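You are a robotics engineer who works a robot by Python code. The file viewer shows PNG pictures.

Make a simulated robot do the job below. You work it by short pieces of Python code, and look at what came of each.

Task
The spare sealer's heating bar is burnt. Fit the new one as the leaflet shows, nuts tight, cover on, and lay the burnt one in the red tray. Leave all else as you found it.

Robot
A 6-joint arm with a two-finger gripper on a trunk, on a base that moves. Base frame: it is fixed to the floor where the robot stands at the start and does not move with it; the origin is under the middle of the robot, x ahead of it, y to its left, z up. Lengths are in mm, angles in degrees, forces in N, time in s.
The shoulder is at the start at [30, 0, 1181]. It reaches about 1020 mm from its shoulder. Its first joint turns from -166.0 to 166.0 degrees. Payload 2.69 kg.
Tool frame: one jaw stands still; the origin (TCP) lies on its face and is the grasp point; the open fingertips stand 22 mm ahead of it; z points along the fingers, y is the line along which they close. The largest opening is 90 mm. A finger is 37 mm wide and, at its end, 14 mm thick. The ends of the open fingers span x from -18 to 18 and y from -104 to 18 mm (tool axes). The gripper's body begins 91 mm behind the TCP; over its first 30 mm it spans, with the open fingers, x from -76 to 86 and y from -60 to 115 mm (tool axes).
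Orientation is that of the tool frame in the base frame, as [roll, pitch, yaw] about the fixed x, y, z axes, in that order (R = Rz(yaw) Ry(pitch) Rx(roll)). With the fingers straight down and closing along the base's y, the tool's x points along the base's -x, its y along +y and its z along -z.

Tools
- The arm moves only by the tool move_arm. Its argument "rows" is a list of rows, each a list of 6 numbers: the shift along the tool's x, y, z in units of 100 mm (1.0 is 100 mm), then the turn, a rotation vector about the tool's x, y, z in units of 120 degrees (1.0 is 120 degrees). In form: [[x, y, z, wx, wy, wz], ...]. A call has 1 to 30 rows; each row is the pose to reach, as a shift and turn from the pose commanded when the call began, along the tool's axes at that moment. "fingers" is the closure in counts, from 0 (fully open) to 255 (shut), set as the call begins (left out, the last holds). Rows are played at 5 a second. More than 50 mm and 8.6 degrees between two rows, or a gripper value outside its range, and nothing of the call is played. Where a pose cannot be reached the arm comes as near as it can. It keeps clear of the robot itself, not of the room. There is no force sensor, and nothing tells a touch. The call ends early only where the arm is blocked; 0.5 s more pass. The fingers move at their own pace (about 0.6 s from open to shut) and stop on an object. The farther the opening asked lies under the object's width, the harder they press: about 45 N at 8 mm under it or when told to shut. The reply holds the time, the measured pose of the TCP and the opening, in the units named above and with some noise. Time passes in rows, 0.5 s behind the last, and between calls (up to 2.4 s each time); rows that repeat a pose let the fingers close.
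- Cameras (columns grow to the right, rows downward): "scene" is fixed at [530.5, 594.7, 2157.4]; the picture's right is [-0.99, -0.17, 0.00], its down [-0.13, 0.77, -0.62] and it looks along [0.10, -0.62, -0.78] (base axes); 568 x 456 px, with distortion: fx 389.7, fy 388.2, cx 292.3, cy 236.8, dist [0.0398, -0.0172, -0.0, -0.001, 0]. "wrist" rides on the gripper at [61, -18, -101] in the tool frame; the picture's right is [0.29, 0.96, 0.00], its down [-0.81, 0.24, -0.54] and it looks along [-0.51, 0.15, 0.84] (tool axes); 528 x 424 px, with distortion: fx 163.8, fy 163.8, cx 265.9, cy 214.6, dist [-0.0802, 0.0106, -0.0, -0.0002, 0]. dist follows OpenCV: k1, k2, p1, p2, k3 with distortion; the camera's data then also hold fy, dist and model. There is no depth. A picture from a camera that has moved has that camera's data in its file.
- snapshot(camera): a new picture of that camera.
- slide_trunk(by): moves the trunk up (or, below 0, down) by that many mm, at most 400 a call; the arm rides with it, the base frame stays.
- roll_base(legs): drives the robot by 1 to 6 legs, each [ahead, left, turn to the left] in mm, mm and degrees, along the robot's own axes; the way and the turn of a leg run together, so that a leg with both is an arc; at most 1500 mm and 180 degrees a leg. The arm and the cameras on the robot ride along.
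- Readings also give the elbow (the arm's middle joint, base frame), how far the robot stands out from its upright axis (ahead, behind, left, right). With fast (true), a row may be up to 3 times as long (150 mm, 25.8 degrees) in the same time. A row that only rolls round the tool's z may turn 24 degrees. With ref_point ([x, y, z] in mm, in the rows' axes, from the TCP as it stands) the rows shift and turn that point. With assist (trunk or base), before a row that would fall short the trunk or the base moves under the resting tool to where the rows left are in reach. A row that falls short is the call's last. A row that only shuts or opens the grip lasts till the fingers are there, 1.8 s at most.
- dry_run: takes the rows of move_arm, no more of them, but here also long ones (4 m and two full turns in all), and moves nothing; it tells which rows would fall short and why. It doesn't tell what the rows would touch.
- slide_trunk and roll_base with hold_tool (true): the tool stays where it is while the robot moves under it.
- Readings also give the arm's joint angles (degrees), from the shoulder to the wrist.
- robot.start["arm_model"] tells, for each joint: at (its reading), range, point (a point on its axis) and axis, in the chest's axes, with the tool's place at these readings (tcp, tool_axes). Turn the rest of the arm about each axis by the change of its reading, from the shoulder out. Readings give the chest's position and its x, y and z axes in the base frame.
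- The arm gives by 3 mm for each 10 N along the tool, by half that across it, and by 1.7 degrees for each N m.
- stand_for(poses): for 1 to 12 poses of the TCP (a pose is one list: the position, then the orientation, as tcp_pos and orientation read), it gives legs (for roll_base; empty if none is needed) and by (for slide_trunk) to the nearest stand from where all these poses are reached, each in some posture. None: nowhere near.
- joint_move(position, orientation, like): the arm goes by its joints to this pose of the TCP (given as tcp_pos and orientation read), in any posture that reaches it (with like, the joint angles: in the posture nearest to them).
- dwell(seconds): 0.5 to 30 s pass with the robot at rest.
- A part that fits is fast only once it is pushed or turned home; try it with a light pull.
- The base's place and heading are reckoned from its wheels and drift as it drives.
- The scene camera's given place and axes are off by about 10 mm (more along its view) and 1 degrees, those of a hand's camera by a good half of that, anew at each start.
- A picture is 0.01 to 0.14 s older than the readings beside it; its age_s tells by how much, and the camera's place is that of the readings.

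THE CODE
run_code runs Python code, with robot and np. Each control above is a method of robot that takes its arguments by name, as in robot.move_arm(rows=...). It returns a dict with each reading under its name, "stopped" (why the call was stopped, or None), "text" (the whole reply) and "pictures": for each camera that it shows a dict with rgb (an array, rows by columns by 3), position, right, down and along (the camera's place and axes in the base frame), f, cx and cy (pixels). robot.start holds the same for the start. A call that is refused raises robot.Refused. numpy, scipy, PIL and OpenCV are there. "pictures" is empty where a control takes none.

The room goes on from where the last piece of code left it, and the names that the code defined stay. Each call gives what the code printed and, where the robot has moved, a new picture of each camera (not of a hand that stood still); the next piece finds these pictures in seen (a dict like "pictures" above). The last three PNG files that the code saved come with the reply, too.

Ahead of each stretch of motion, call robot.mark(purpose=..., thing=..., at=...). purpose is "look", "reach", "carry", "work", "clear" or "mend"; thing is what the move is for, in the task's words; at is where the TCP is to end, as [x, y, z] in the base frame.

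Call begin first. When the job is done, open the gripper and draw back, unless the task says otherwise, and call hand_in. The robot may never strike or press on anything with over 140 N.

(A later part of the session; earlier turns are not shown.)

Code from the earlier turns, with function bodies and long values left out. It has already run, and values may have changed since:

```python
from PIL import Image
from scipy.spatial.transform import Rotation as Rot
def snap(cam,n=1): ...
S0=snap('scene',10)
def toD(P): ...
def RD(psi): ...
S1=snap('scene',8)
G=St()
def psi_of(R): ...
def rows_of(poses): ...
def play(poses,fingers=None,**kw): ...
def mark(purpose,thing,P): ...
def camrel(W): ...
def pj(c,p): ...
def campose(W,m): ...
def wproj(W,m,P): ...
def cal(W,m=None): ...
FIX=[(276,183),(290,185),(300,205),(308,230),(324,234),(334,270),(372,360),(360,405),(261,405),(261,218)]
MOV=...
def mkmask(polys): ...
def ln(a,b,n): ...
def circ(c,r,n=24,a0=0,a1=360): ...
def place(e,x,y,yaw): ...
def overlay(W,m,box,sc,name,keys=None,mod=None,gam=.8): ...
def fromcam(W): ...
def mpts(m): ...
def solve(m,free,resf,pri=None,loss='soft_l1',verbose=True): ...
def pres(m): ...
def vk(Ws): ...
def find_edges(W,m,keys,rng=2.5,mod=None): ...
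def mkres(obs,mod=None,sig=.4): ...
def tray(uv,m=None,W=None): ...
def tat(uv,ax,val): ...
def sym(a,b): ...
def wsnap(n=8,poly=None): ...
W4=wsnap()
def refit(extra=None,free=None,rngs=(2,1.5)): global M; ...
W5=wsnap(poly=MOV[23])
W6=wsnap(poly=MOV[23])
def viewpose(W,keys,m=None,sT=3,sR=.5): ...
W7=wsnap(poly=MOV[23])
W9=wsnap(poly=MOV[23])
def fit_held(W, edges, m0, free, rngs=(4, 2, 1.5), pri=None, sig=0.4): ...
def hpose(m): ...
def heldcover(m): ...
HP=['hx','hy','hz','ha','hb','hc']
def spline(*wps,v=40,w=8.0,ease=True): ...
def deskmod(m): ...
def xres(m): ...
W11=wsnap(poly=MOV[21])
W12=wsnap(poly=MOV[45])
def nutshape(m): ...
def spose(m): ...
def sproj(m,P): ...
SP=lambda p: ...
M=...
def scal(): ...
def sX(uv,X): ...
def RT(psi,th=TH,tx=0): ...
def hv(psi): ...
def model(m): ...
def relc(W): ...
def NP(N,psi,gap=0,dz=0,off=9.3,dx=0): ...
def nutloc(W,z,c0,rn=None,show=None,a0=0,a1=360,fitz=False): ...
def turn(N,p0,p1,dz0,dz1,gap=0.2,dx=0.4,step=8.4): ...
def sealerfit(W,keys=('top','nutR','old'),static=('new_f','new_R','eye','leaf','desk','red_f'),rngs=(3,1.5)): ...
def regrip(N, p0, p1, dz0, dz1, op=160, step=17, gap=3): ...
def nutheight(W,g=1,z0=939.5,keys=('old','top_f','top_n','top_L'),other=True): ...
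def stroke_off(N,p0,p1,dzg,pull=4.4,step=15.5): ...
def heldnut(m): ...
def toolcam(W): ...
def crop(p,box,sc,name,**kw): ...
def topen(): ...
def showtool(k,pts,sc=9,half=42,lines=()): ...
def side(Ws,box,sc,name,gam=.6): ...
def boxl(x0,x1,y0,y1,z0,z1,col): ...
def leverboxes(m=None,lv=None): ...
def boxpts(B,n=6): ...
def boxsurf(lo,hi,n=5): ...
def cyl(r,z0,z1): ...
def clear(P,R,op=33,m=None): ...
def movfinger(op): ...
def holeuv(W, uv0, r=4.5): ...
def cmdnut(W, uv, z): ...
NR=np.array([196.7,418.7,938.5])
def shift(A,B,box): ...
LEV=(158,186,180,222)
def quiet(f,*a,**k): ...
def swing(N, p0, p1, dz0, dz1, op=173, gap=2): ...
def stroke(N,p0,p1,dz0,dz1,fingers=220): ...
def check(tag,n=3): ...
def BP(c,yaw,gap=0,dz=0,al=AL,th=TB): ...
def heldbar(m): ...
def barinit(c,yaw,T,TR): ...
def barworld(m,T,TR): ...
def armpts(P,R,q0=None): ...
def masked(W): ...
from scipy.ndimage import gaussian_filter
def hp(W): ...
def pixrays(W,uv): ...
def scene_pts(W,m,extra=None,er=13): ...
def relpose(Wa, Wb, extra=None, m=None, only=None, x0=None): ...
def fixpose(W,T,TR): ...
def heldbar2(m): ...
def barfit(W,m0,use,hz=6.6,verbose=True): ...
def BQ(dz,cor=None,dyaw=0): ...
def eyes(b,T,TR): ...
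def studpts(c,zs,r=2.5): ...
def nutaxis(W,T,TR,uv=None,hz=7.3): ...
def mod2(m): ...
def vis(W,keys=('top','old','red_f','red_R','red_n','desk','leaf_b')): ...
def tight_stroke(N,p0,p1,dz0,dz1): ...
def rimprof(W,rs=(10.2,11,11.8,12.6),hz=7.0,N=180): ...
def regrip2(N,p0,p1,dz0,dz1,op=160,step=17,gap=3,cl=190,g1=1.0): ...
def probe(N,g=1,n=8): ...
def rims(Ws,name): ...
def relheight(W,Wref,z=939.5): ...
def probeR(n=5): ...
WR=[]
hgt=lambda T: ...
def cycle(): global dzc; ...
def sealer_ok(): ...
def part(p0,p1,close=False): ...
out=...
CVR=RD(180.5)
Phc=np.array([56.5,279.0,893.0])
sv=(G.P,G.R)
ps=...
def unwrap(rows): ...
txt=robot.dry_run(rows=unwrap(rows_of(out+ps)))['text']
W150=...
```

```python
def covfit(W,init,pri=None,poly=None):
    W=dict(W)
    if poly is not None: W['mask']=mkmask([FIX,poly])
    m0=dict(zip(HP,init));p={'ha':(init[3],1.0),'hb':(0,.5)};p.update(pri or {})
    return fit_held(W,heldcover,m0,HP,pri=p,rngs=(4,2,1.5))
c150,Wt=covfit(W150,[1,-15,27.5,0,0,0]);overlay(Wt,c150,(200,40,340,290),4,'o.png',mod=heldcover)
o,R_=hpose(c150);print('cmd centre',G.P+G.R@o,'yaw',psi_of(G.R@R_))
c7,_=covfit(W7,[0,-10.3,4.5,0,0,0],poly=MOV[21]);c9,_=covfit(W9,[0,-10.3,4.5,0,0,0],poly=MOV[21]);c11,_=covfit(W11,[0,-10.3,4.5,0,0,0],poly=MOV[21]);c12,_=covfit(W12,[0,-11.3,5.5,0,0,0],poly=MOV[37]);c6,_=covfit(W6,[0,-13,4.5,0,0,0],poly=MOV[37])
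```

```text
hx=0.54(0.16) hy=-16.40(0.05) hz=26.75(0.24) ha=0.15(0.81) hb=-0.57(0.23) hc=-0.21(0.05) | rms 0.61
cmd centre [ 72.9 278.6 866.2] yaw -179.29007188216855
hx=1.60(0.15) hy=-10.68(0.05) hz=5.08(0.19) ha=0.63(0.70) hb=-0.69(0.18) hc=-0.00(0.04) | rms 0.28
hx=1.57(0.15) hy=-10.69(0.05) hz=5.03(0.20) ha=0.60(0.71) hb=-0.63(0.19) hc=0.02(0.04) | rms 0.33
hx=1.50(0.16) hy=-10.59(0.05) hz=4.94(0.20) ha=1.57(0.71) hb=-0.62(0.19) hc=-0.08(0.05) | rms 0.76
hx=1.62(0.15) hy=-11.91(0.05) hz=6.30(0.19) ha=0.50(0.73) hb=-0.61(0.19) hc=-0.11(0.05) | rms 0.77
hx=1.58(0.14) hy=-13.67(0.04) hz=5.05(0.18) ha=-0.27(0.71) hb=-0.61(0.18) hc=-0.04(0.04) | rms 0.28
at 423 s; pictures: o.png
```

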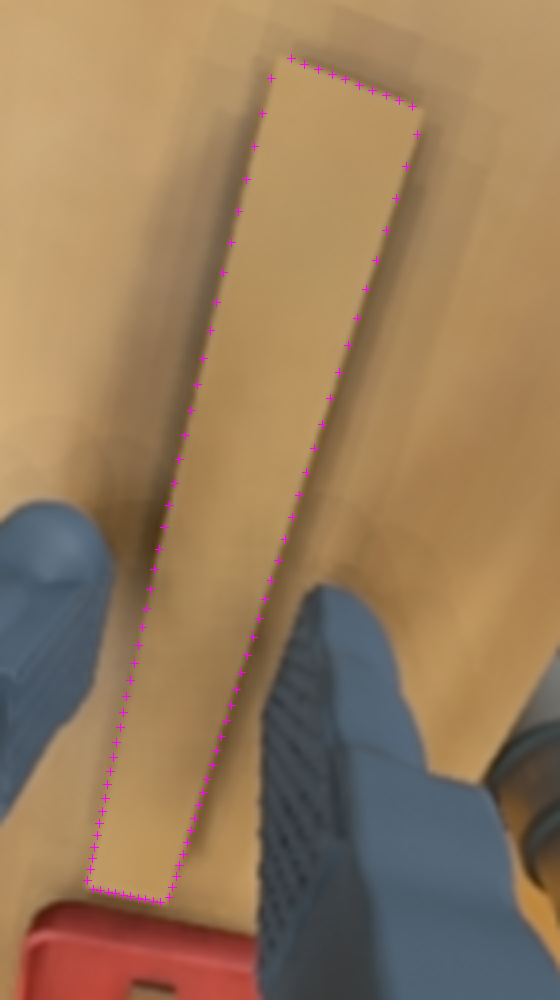

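```python
CVR=RD(180.65);Pc=np.array([61.5,280.0,870.8])
r=play([(Pc+[-4,0,12],CVR),(Pc+[-3,0,3],CVR),(Pc+[-1.4,0,.3],CVR),(Pc,CVR)])
W151=wsnap(6,poly=MOV[32]);c151,_=covfit(W151,[1.5,-11.5,6,0,0,0])
if -13.5<c151['hy']<-10.5 and c151['hz']<7.2:
    Pc=Pc+[min(max(-c151['hy']-11.0,0),1.5),0,0]
    r=play([(Pc,CVR),(Pc,CVR)],fingers=213)
    W152=wsnap(6,poly=MOV[21]);c152,Wt=covfit(W152,[1.5,-10.7,6,0,0,0])
    side([W11,W152],(200,30,340,320),3,'a.png',gam=.7)
```

```text
t 424.1 P [ 59.8 278.1 871.9] psi -179.6 dP [-1.7 -1.9  1.1] dR [-0.0, 0.1, -0.25] open 33.5 q [36.7, 44.4, 0.0, 113.5, -0.1, 22.0, -126.1] stop None
w151 camT [58.39, 280.46, 872.05] d [-3.11, 0.46, 1.25] dR [-0.05, 0.01, -0.31]
hx=1.57(0.15) hy=-12.67(0.05) hz=6.30(0.19) ha=0.28(0.73) hb=-0.64(0.18) hc=-0.35(0.05) | rms 0.74
t 425.1 P [ 63.1 279.1 872. ] psi -179.2 dP [ 0.1 -0.9  1.2] dR [0.0, -0.0, 0.15] open 21.5 q [36.5, 44.5, 0.0, 113.1, -0.1, 22.2, -126.4] stop None
w152 camT [62.11, 279.78, 872.21] d [-0.89, -0.22, 1.41] dR [-0.08, -0.02, 0.27]
hx=1.23(0.15) hy=-10.59(0.05) hz=6.12(0.20) ha=0.91(0.72) hb=-0.64(0.19) hc=-0.03(0.05) | rms 0.66
at 425 s; pictures: scene, wrist, a.png
```

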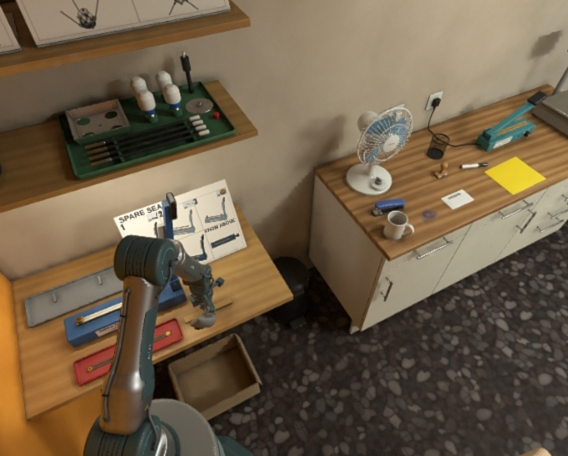

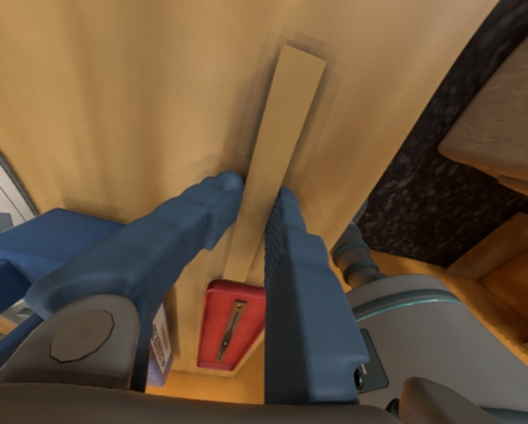

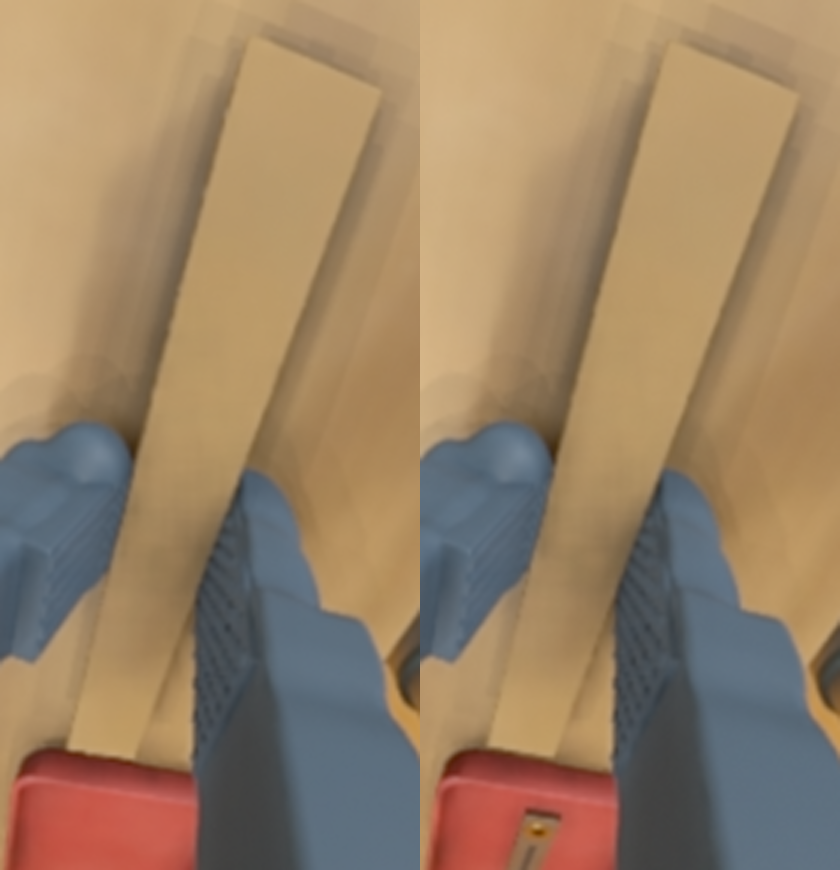

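```python
CVS=RD(180.55);Ps=np.array([183.3,548.3,930.5])
mark('carry','cover onto the new bar',Ps)
ps=spline((Pc+[0,0,12],CVR,12),(Pc+[0,28,62],CVR,36),((74,430,972),CVS,44),((128,525,976),CVS,42),(Ps+[-8,-2,36],CVS,32),(Ps+[0,0,21],CVS,10))
print(len(ps),[(np.round(p[0],0).tolist(),min(clear(*p,op=22).values())) for p in ps])
r=play(ps)
W153=wsnap(12,poly=MOV[21]);c153,Wt=covfit(W153,[1.3,-10.6,6.1,0,0,0])
S=snap('scene',2);print(shift(S1,S,LEV))
side([W9,W153,W7],(190,0,360,330),2.4,'a.png',gam=.7)
```

```text
12 [([63.0, 280.0, 882.0], 61.5), ([63.0, 292.0, 912.0], 58.3), ([63.0, 316.0, 938.0], 54.5), ([65.0, 353.0, 955.0], 51.9), ([70.0, 398.0, 967.0], 57.1), ([76.0, 439.0, 973.0], 64.3), ([92.0, 479.0, 975.0], 61.1), ([116.0, 514.0, 976.0], 69.9), ([143.0, 534.0, 975.0], 83.0), ([173.0, 545.0, 968.0], 94.3), ([181.0, 548.0, 961.0], 96.4), ([183.0, 548.0, 952.0], 97.0)]
t 428.5 P [184.8 546.6 949.3] psi -179.4 dP [ 1.5 -1.7 -2.2] dR [-0.0, 0.1, 0.05] open 21.5 q [3.2, 37.6, 0.0, 108.5, 0.0, 33.9, -93.0] stop None
w153 camT [182.88, 548.23, 950.51] d [-0.42, -0.07, -0.99] dR [-0.01, 0.05, 0.26]
hx=1.20(0.15) hy=-10.64(0.05) hz=6.03(0.20) ha=0.28(0.72) hb=-0.58(0.19) hc=0.05(0.04) | rms 0.36
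([-0.02, 0.02], 1.0)
at 429 s; pictures: scene, wrist, a.png
```

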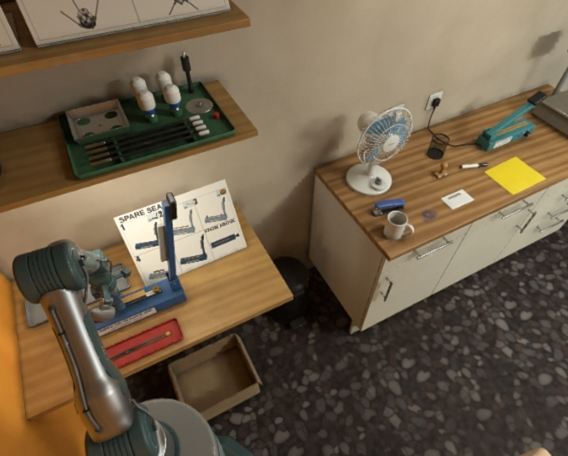

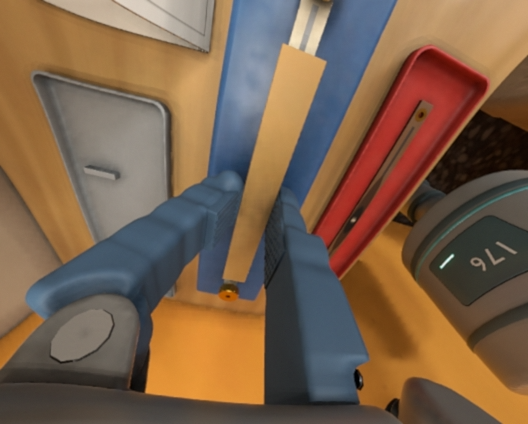

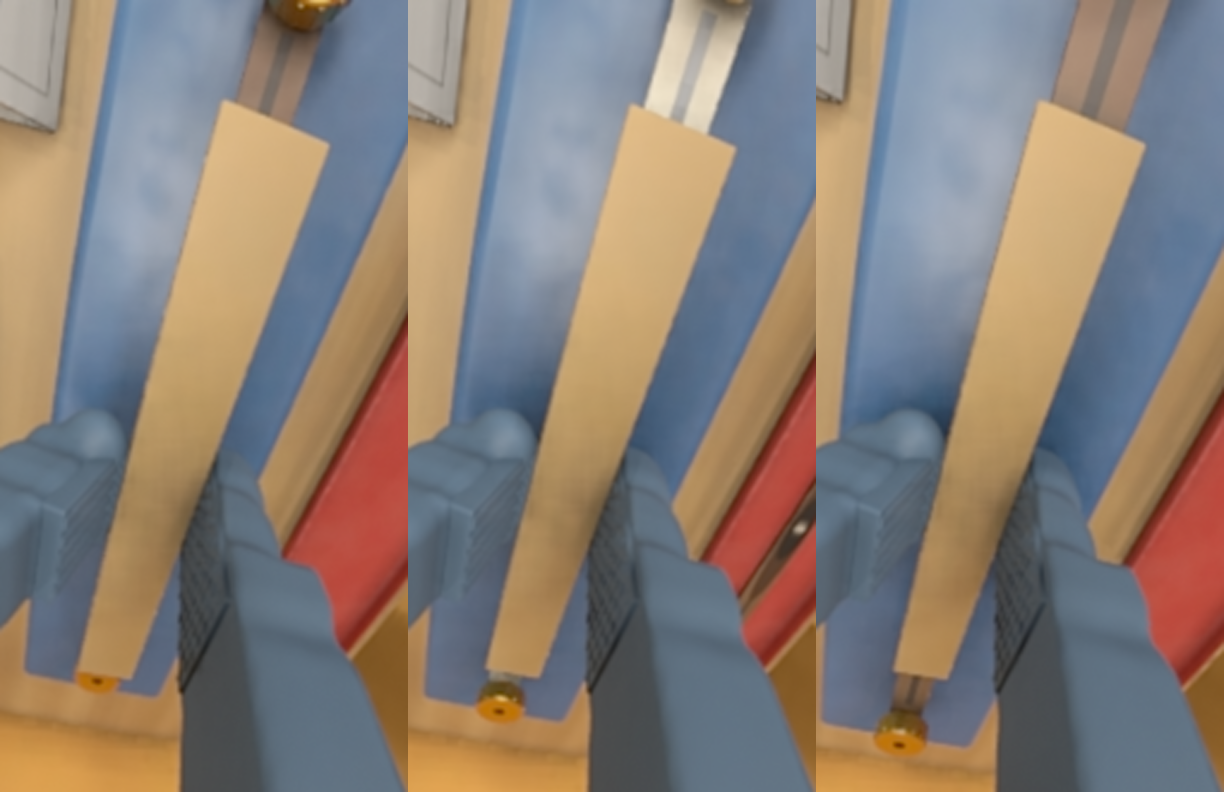

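```python
covmask=np.array([[284,0],[340,0],[330,62],[284,190],[250,306],[214,306],[243,180],[279,42]])
W7m=dict(W7);W7m['mask']=mkmask([FIX,MOV[21]])
A7=fixpose(W7m,W7['T'],W7['TR'])
def covw(c,T,TR):
    o,R_=hpose(c);Rw=TR@R_;X=T+TR@o
    return np.round(X,2).tolist(),'yaw %.2f'%(psi_of(Rw)%360-180),'ends',np.round(X+Rw@[89,0,0],2).tolist(),np.round(X+Rw@[-89,0,0],2).tolist()
print('seat',covw(c7,A7['T'],A7['TR']))
T,TR=relpose(A7,W153,covmask);print('now ',covw(c153,T,TR))
T9,TR9=relpose(A7,W9,covmask);print('w9  ',covw(c9,T9,TR9))
T6,TR6=relpose(A7,W6,covmask);print('w6  ',covw(c6,T6,TR6))
def visp(W,keys=('top','nutL','red_f','red_R','red_n','desk')):
    W=dict(W);mk=mkmask([FIX,MOV[21]]).astype(np.uint8);W['mask']=mk.astype(bool)
    m_=quiet(viewpose,W,list(keys));k=W['key']
    return W['T']+[m_[k+a] for a in('tx','ty','tz')],Rot.from_rotvec(np.radians([m_[k+a] for a in('rx','ry','rz')])).as_matrix()@W['TR']
for W,c_ in((W7,c7),(W9,c9),(W153,c153)): print('edges',covw(c_,*visp(W)))
```

```text
seat ([192.62, 547.71, 927.4], 'yaw 0.61', 'ends', [193.58, 458.72, 926.25], [191.67, 636.7, 928.55])
rel dT [1.09, -2.18, 17.97] dR [-0.035, 0.124, 0.188] 33024 res 0.0239
now  ([193.66, 545.96, 944.39], 'yaw 0.75', 'ends', [194.83, 456.97, 943.47], [192.5, 634.94, 945.32])
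rel dT [0.3, -0.1, 35.46] dR [0.003, -0.08, 0.045] 33024 res 0.0255
w9   ([192.94, 547.65, 962.93], 'yaw 0.64', 'ends', [193.94, 458.66, 961.87], [191.94, 636.64, 963.99])
rel dT [-1.82, 0.1, 0.01] dR [-0.022, -0.202, -0.007] 33024 res 0.0079
w6   ([193.81, 547.85, 927.47], 'yaw 0.65', 'ends', [194.82, 458.86, 926.48], [192.81, 636.83, 928.45])
edges ([193.78, 548.27, 926.96], 'yaw 0.55', 'ends', [194.65, 459.29, 925.68], [192.91, 637.26, 928.25])
edges ([194.17, 547.8, 960.95], 'yaw 0.62', 'ends', [195.13, 458.81, 959.72], [193.2, 636.79, 962.18])
edges ([194.85, 546.18, 943.84], 'yaw 0.64', 'ends', [195.85, 457.19, 942.63], [193.85, 635.16, 945.06])
at 429 s; pictures: none, as the robot has not moved
```

```python
def barrel(W,c_,dzb,nutuv,x0=108,x1=116):
    # bar and left nut in the cover's own axes; dzb = bar top under cover top
    Wt=fixpose(W,np.zeros(3),np.eye(3));Wt['mask']=np.ones((424,528),bool);o,R_=hpose(c_);R_=Rot.from_euler('xyz',[0,c_['hb'],c_['hc']],degrees=True).as_matrix()
    def mod(m):
        E=dict(n=ln([x0,m['by']+m['bw_'],dzb],[x1,m['by']+m['bw_'],dzb],12),f=ln([x0,m['by']-m['bw_'],dzb],[x1,m['by']-m['bw_'],dzb],12),
               sn=ln([x0,m['by']+m['sw_'],dzb],[min(x1,110),m['by']+m['sw_'],dzb],8),sf=ln([x0,m['by']-m['sw_'],dzb],[min(x1,110),m['by']-m['sw_'],dzb],8))
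        return {k:(e[0]@R_.T+o,e[1]@R_.T) for k,e in E.items()}
    m=dict(M);m.update(by=0,bw_=7.9,sw_=1.6)
    for rng in(2.5,1.2): m=solve(m,['by','bw_','sw_'],mkres([(Wt,find_edges(Wt,m,[''],rng,mod=mod))],mod=mod),verbose=False)
    uv=holeuv(W,nutuv,r=2.6);oo,d=tray(uv);oo=(oo-o)@R_;d=d@R_;n=oo+d*(dzb-13-oo[2])/d[2]
    print('bar y %.2f half %.2f'%(m['by'],m['bw_']),'left nut',np.round(n,2),np.round(uv,1));return m,Wt,mod
barrel(W6,c6,2.1,(224,305),93,108);barrel(W7,c7,2.1,(225,309.5),93,108);barrel(W9,c9,36.5,(230,283.3),116,117)
m_,Wt,mod=barrel(W153,c153,19,(228.3,296),102,114);overlay(Wt,m_,(270,0,350,80),9,'o.png',mod=mod)
```

```text
code65:7: RuntimeWarning: invalid value encountered in divide
  w=np.clip(k[0]+k[1]*(X-c[0])+k[2]*(Y-c[1])-g,0,None)*(d<=r);w=np.minimum(w,.5*w.max());c=np.array([(w*X).sum(),(w*Y).sum()])/w.sum()
bar y -0.07 half 7.68 left nut [nan nan nan] [nan nan]
bar y -0.70 half 8.20 left nut [-128.5   -1.1  -10.9] [224.1 310. ]
bar y -0.90 half 7.86 left nut [-129.    -0.5   23.5] [230.  283.1]
bar y -0.53 half 8.03 left nut [-130.5    0.     6. ] [227.7 296. ]
at 429 s; pictures: o.png
```

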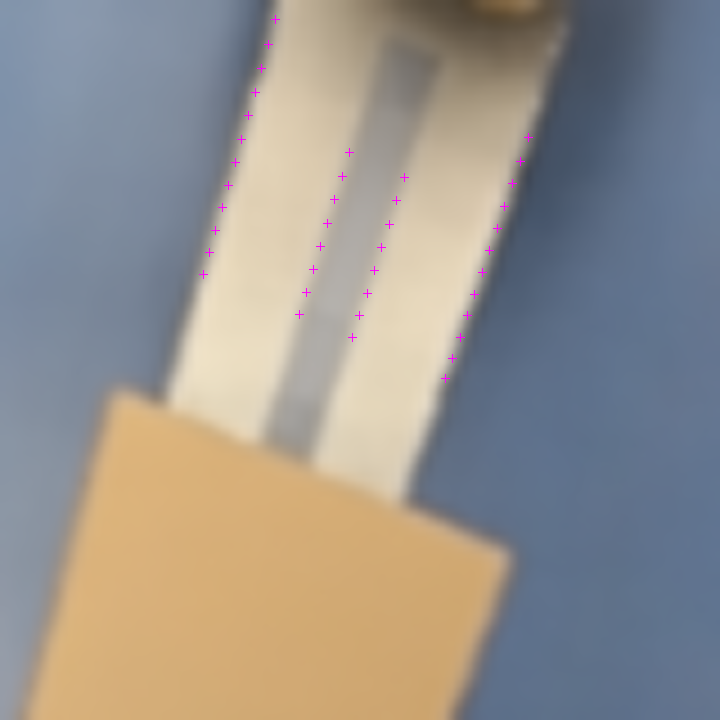

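```python
CVS=RD(180.47);Ps=np.array([183.55,549.8,0])
r=play([(Ps+[0,0,z_],CVS) for z_ in(949.5,946,942,938)])
W154=wsnap(8,poly=MOV[21]);c154,Wt=covfit(W154,[1.3,-10.6,6.1,0,0,0])
T,TR=relpose(A7,W154,covmask);print('now ',covw(c154,T,TR))
barrel(W154,c154,7,(225.5,306),95,108);
side([W153,W154,W7],(190,0,360,330),2.4,'a.png',gam=.7)
```

```text
t 429.8 P [184.  549.5 937.5] psi -179.4 dP [ 0.5 -0.3 -0.5] dR [-0.0, 0.0, 0.13] open 21.5 q [3.0, 39.0, 0.0, 108.6, 0.0, 32.4, -92.8] stop None
w154 camT [183.91, 549.27, 937.81] d [0.36, -0.53, -0.19] dR [0.08, 0.07, 0.3]
hx=1.26(0.15) hy=-10.63(0.05) hz=6.16(0.20) ha=0.17(0.73) hb=-0.57(0.19) hc=0.06(0.04) | rms 0.35
rel dT [1.01, -0.51, 4.57] dR [-0.019, 0.117, 0.18] 33024 res 0.0149
now  ([193.57, 547.57, 930.87], 'yaw 0.73', 'ends', [194.7, 458.58, 929.93], [192.43, 636.56, 931.8])
bar y -0.44 half 8.08 left nut [-130.9    0.2   -6. ] [225.9 305.9]
at 430 s; pictures: scene, wrist, a.png
```

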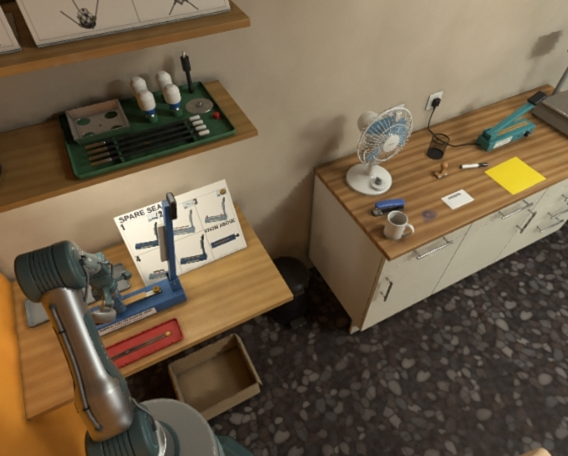

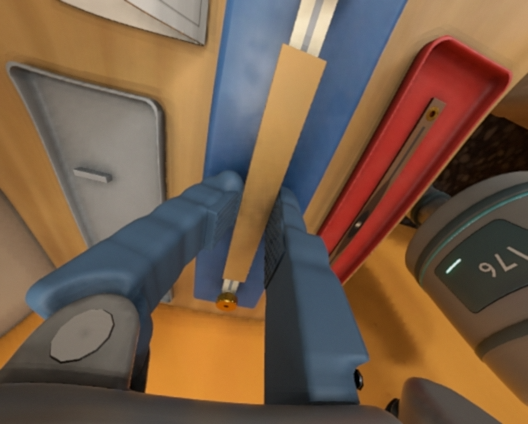

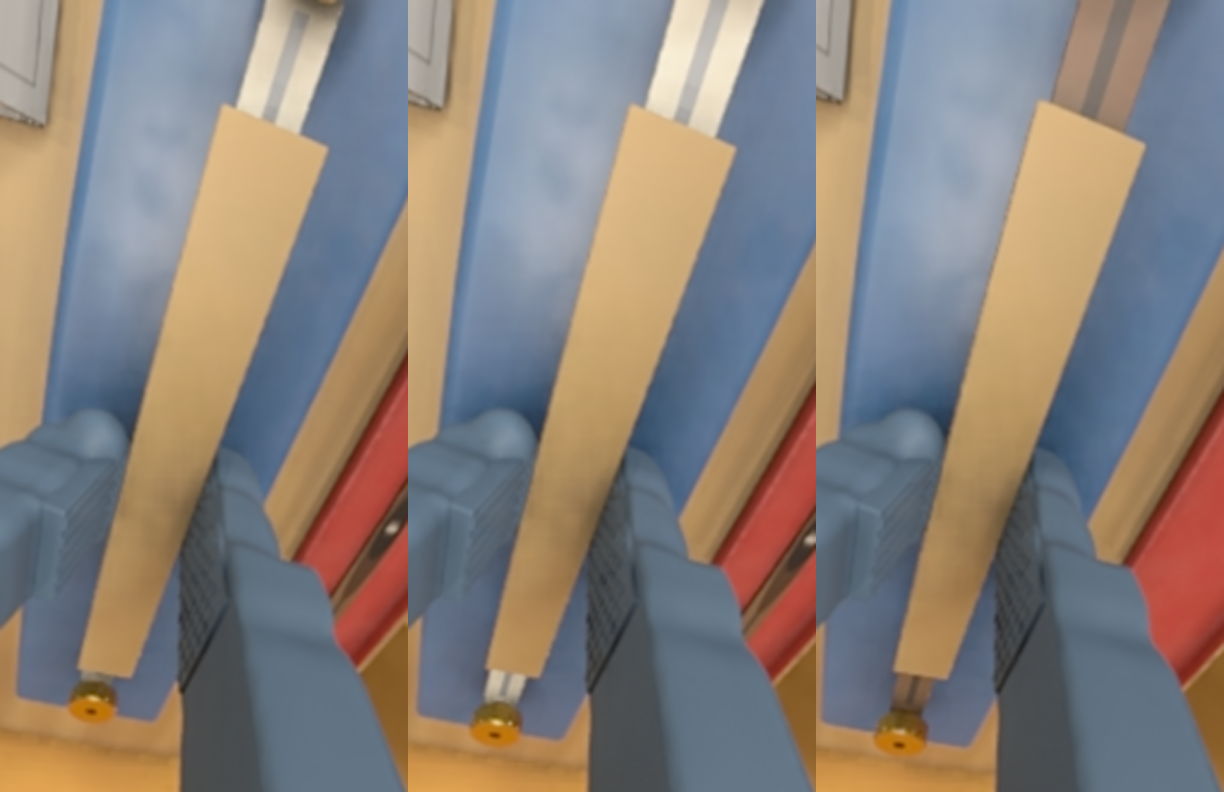

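```python
mark('work','cover, press home',Ps+[0,0,933])
r=play([(Ps+[0.1,0.1,z_],CVS) for z_ in(935,932,929.5,928)])
W155=wsnap(10,poly=MOV[21]);c155,Wt=covfit(W155,[1.3,-10.6,5.6,0,0,0])
T,TR=relpose(A7,W155,covmask);print('now ',covw(c155,T,TR))
barrel(W155,c155,2.1,(225.5,309),95,108);
side([W154,W155,W7],(190,0,360,330),2.4,'a.png',gam=.7)
```

```text
t 430.8 P [183.9 547.2 931.8] psi -179.4 dP [ 0.2 -2.7  3.8] dR [-0.0, 0.2, 0.13] open 21.5 q [2.9, 39.7, 0.0, 108.1, -0.1, 32.3, -92.7] stop None
w155 camT [183.84, 549.51, 932.41] d [0.19, -0.39, 4.41] dR [-0.0, 0.31, 0.38]
hx=1.26(0.15) hy=-10.66(0.05) hz=6.07(0.20) ha=-0.10(0.72) hb=-0.58(0.18) hc=0.05(0.04) | rms 0.36
rel dT [1.17, -0.21, 0.2] dR [-0.036, 0.286, 0.151] 33024 res 0.0119
now  ([193.74, 547.86, 926.55], 'yaw 0.72', 'ends', [194.85, 458.87, 925.63], [192.64, 636.85, 927.47])
bar y -0.34 half 8.04 left nut [-130.1    0.   -10.9] [225.  309.9]
at 431 s; pictures: scene, wrist, a.png
```

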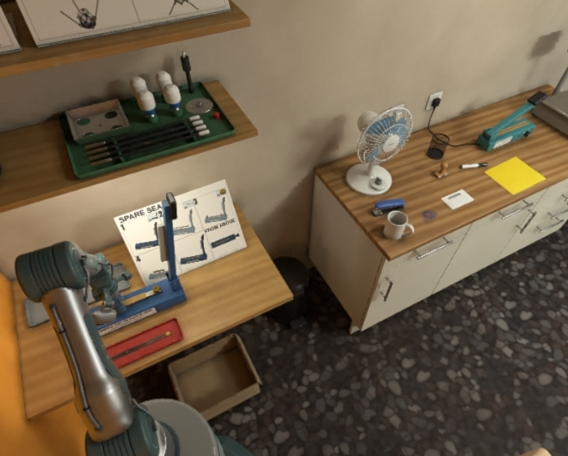

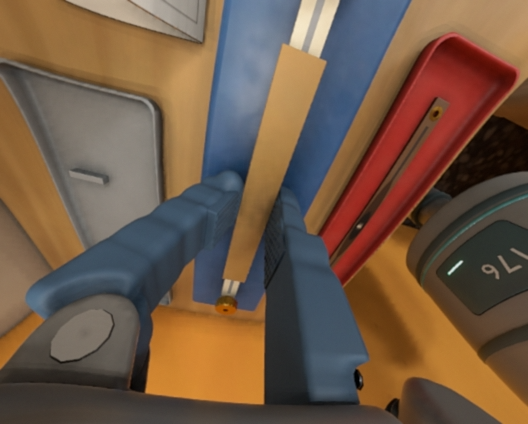

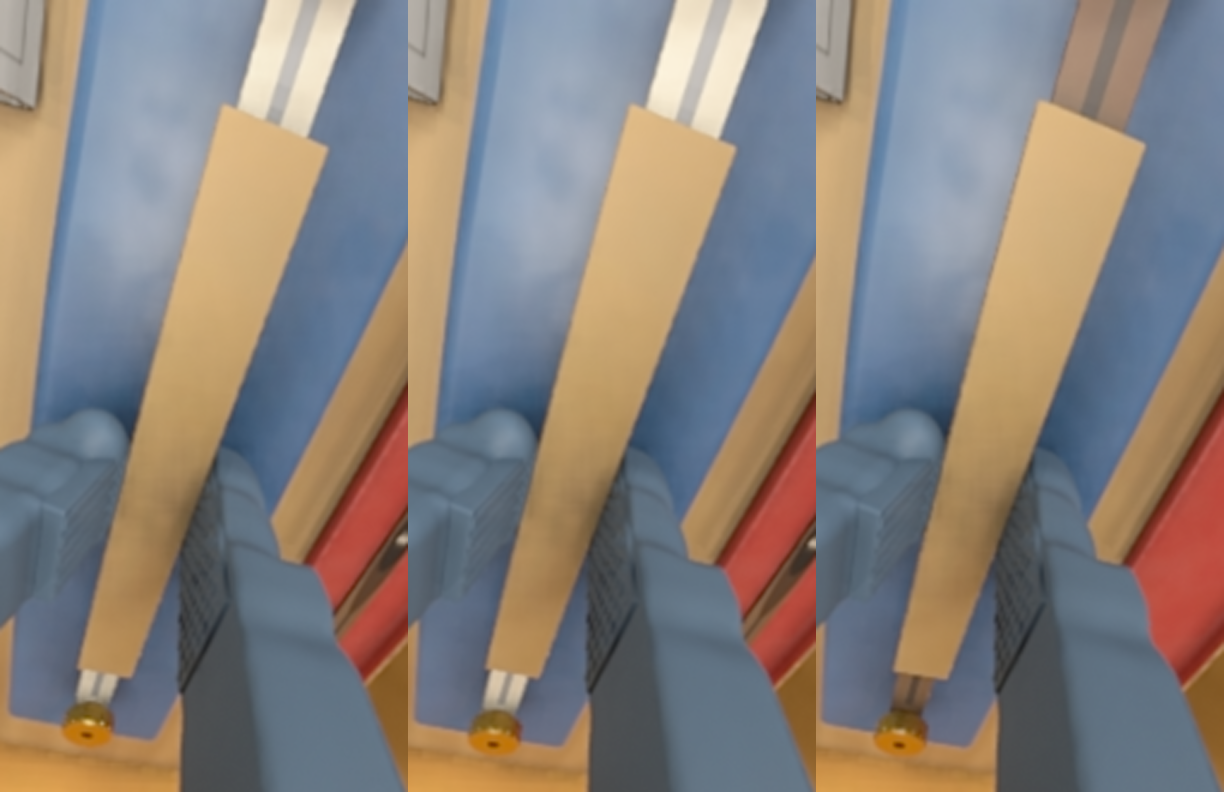

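```python
mark('work','cover, light pull to test',Ps+[0,0,936.3])
r=play([(Ps+[0.1,0.1,z_],CVS) for z_ in(932,935,936.3)])
W156=wsnap(12,poly=MOV[21]);c156,Wt=covfit(W156,[1.3,-10.6,6.1,0,0,0])
T,TR=relpose(A7,W156,covmask);print('now ',covw(c156,T,TR))
A155=fixpose(W155,*quiet(relpose,A7,W155,covmask));relpose(A155,W156,covmask);relpose(A155,W154,covmask);
```

```text
t 431.6 P [183.8 547.1 932.3] psi -179.4 dP [ 0.2 -2.8 -4. ] dR [-0.0, 0.2, 0.13] open 21.5 q [2.9, 39.4, 0.0, 108.5, -0.1, 32.3, -92.7] stop None
w156 camT [183.88, 549.33, 932.93] d [0.23, -0.57, -3.37] dR [0.01, 0.35, 0.38]
hx=1.28(0.15) hy=-10.65(0.05) hz=6.06(0.20) ha=-0.22(0.72) hb=-0.59(0.19) hc=0.06(0.04) | rms 0.35
rel dT [1.19, -0.31, 0.64] dR [-0.035, 0.31, 0.15] 33024 res 0.0116
now  ([193.76, 547.74, 927.0], 'yaw 0.71', 'ends', [194.85, 458.75, 926.07], [192.66, 636.73, 927.94])
rel dT [0.0, -0.1, 0.49] dR [-0.002, 0.01, -0.001] 33040 res 0.0056
rel dT [-0.15, -0.31, 4.44] dR [0.032, -0.183, 0.02] 33040 res 0.0101
at 432 s; pictures: scene, wrist
```

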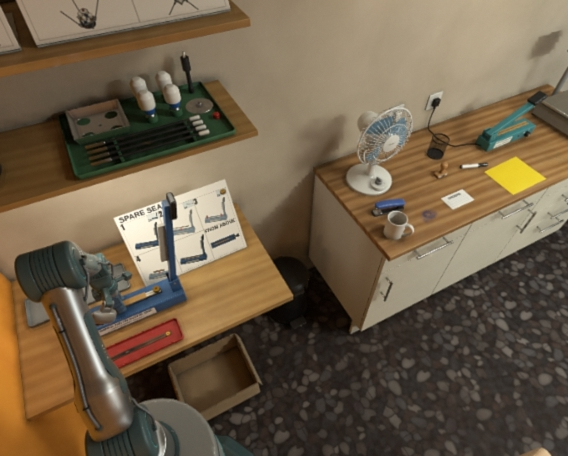

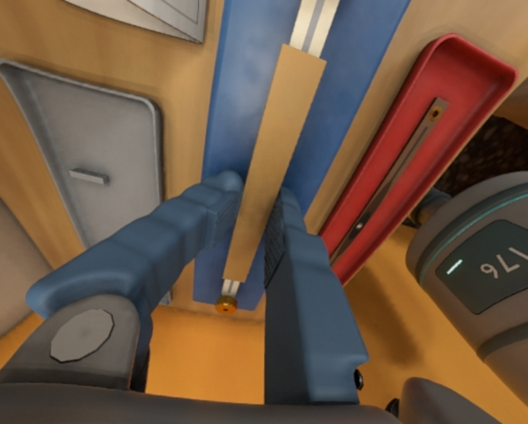

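```python
Pe=np.array([70,560,1075.])
mark('clear','cover on; hand clear of the sealer',Pe)
P0=Ps+[0.1,0.1,933.0]
quiet(play,[(P0,CVS)])
quiet(play,[(P0,CVS),(P0+[-.5,0,.3],CVS),(P0+[-2,0,2],CVS),(P0+[-3.5,0,12],CVS),(P0+[-5,0,30],CVS)],fingers=150)
W157=wsnap(10,poly=MOV[37])
r=play(spline((P0+[-30,3,80],CVS,34),(Pe,CVS,34)),fingers=0)
W158=wsnap(12,poly=MOV[45]);S=snap('scene',6);print(shift(S1,S,LEV))
c157,Wt=covfit(W157,[1.3,-15.5,35.5,0,0,0]);T,TR=relpose(fixpose(W9,T9,TR9),W157,covmask);print('final cover',covw(c157,T,TR))
crop(W157,(150,0,420,340),3,'w0.png');crop(W158,(100,20,420,300),3.2,'w.png');crop(S,(20,200,280,400),4,'s.png')
```

```text
w157 camT [179.23, 549.28, 960.89] d [0.58, -0.62, -2.11] dR [-0.2, -0.29, 0.25]
t 435.2 P [  70.2  559.5 1074.7] psi -179.4 dP [ 0.2 -0.5 -0.3] dR [-0.3, -0.2, 0.13] open 89.6 q [1.9, 12.8, 0.0, 125.8, -0.4, 41.0, -91.4] stop None
w158 camT [69.15, 560.32, 1073.15] d [-0.85, 0.32, -1.85] dR [-0.25, -0.23, 0.29]
([-0.02, 0.02], 1.0)
hx=1.67(0.17) hy=-16.53(0.04) hz=34.81(0.26) ha=-0.16(0.83) hb=-0.83(0.25) hc=0.01(0.04) | rms 0.38
rel dT [-5.27, 0.2, -4.67] dR [-0.221, -0.157, 0.136] 28258 res 0.0155
final cover ([193.55, 547.75, 928.52], 'yaw 0.78', 'ends', [194.77, 458.76, 927.5], [192.33, 636.74, 929.54])
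at 435 s; pictures: scene, wrist, w0.png, w.png, s.png
```

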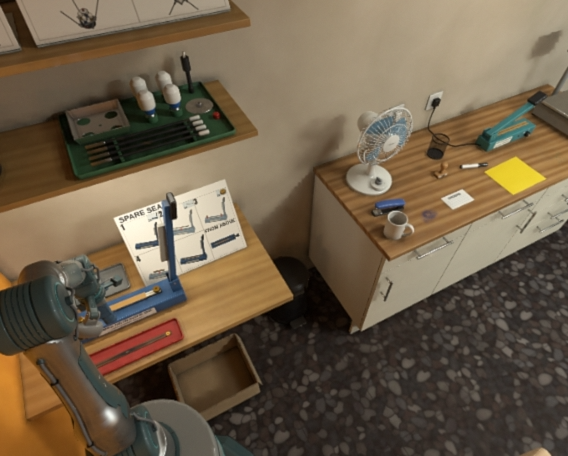

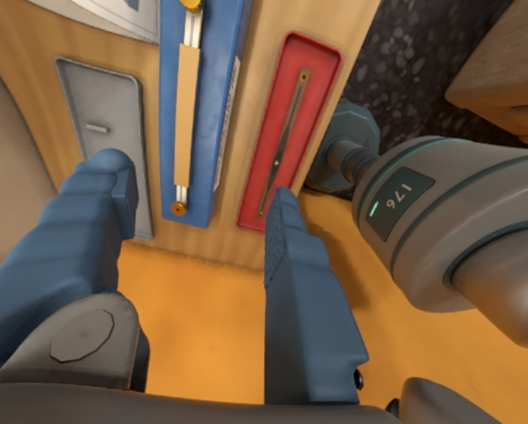

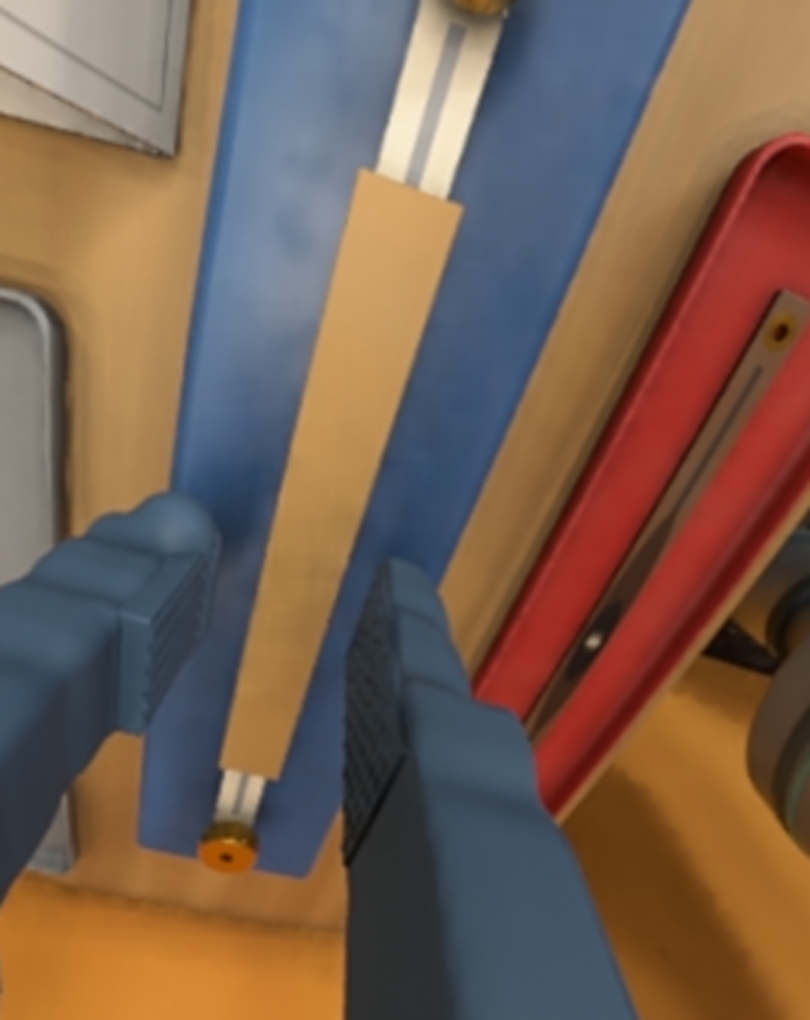

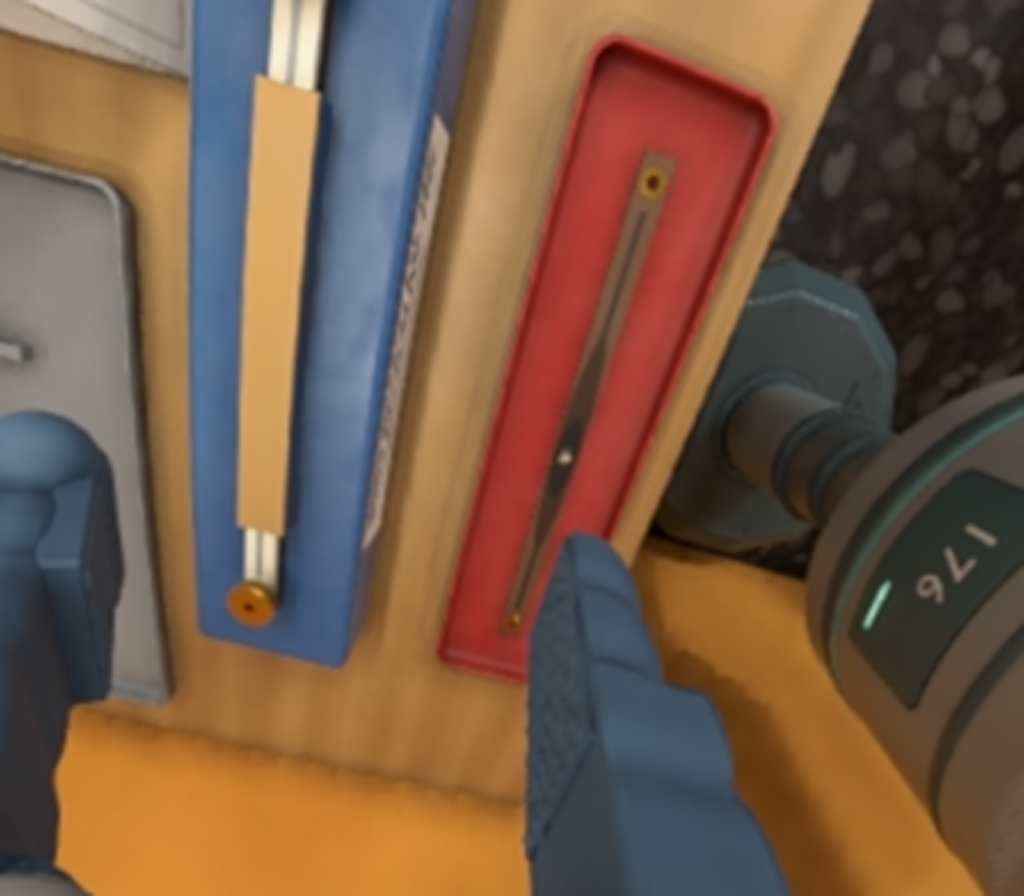

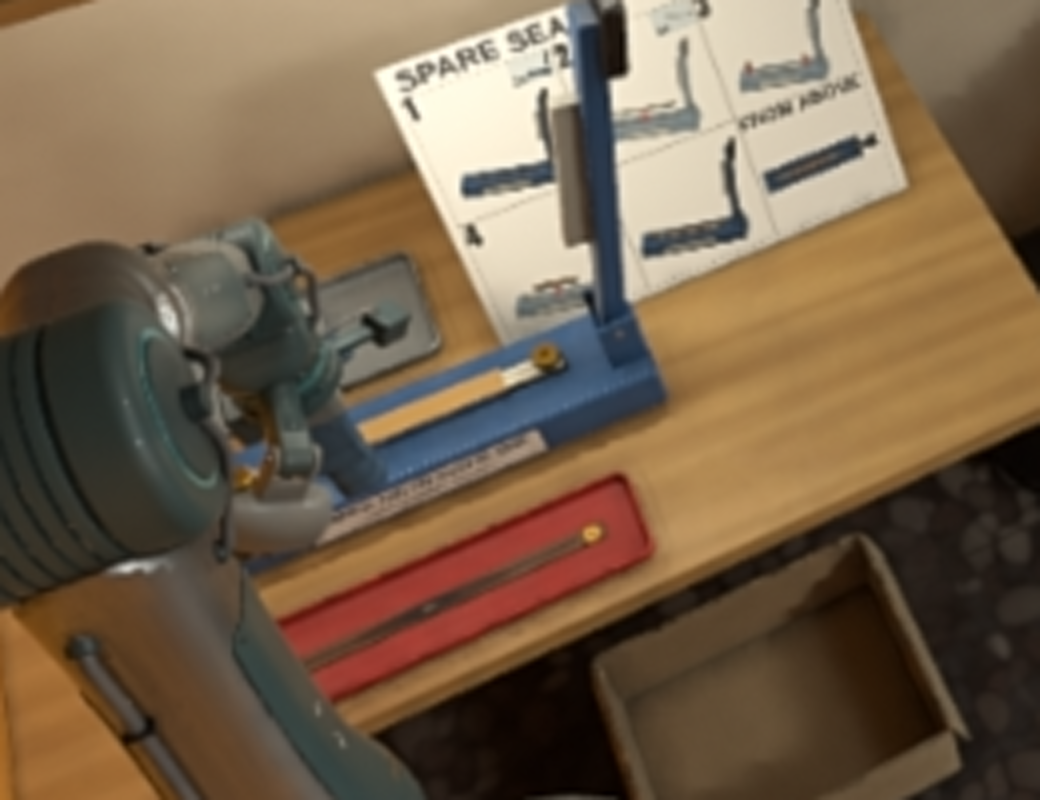

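```python
print(W4['T'],W4['open'])
c4,_=covfit(W4,[1.3,-18.5,45.5,0,0,0],poly=MOV[45])
A4=fixpose(W4,W4['T'],W4['TR']);print('orig',covw(c4,A4['T'],A4['TR']))
T,TR=relpose(A4,W157,covmask);print('now ',covw(c157,T,TR))
for W,c_ in((W4,c4),(W157,c157),(W6,c6),(W156,c156)): print('edges',covw(c_,*visp(W)))
side([S0,S1,S],(110,275,195,325),5,'a.png',gam=.8)
a=S0['rgb'].astype(float);b=S['rgb'];b=b*(np.median(a,(0,1))/np.median(b,(0,1)))
d=np.clip(np.abs(gaussian_filter(a-b,(.7,.7,0))).max(2)*5,0,255)
Image.fromarray(np.hstack([np.clip(a,0,255),np.repeat(d[...,None],3,2)]).astype(np.uint8)).save('d.png')
```

```text
[181.8 549.4 937.9] 44.8
hx=2.53(49.99) hy=-14.13(1.83) hz=47.35(49.93) ha=0.00(1.00) hb=0.00(0.50) hc=0.03(0.07) | rms 0.27
orig ([195.92, 547.08, 890.57], 'yaw 0.53', 'ends', [196.75, 458.08, 890.54], [195.1, 636.07, 890.59])
rel dT [-3.88, 0.43, 24.29] dR [-0.286, -0.194, 0.215] 32012 res 0.0261
now  ([194.57, 548.27, 927.47], 'yaw 0.77', 'ends', [195.76, 459.28, 926.6], [193.38, 637.25, 928.33])
edges ([196.22, 547.47, 890.73], 'yaw 0.54', 'ends', [197.06, 458.47, 890.63], [195.38, 636.46, 890.83])
edges ([194.92, 548.12, 927.21], 'yaw 0.75', 'ends', [196.08, 459.14, 926.06], [193.76, 637.11, 928.37])
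edges ([194.93, 548.55, 927.12], 'yaw 0.62', 'ends', [195.9, 459.56, 926.03], [193.97, 637.54, 928.2])
edges ([194.84, 548.55, 927.09], 'yaw 0.69', 'ends', [195.9, 459.57, 926.06], [193.77, 637.54, 928.12])
at 435 s; pictures: a.png, d.png
```

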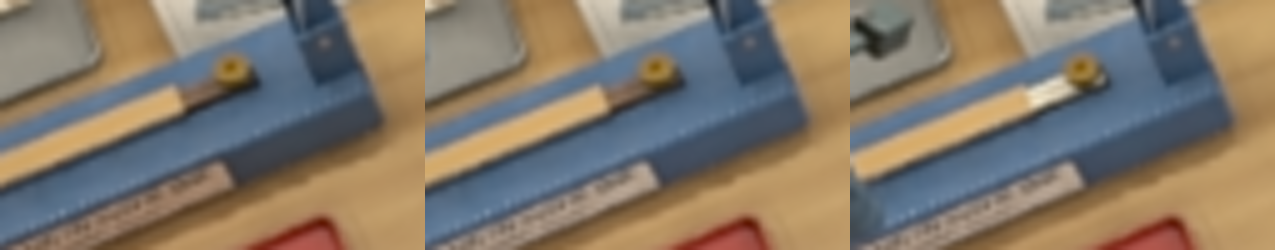

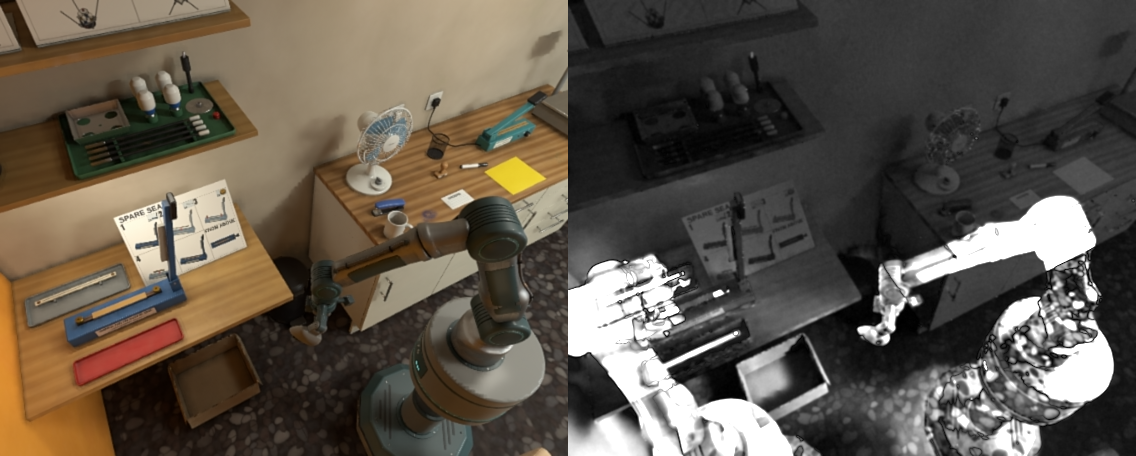

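```python
side([S0,S],(150,315,285,440),4,'a.png',gam=.6)
for nm,b_ in dict(box=(222,330,268,400),red=(165,315,190,345),leaflet=(190,180,250,255),grey=(112,260,134,275)).items(): print(nm,shift(S0,S,b_))
```

```text
box ([0.04, -0.04], 0.884)
red ([-0.18, 0.06], 0.948)
leaflet ([0.01, 0.0], 1.0)
grey ([0.13, -0.22], 0.551)
at 435 s; pictures: a.png
```

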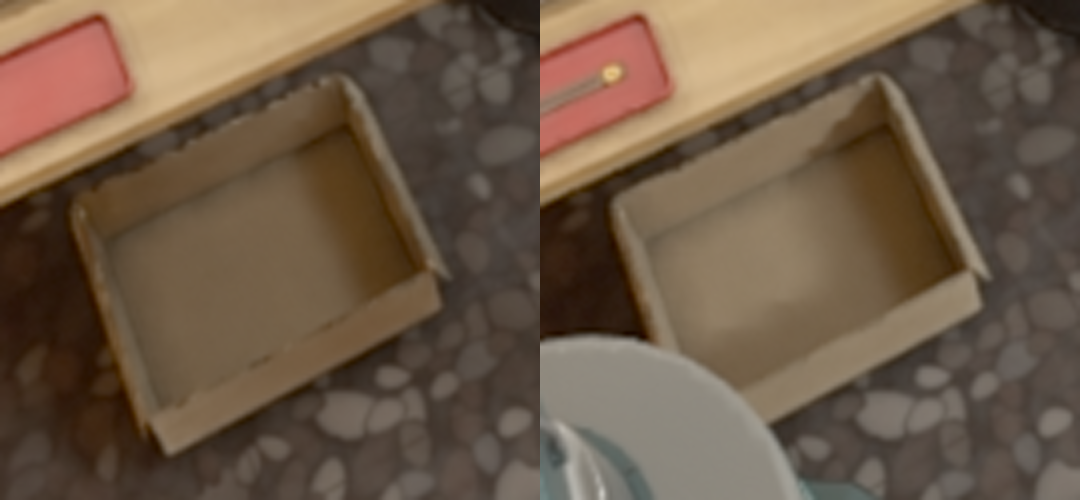

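Request:
hand_in()

```text
Handed in.
```

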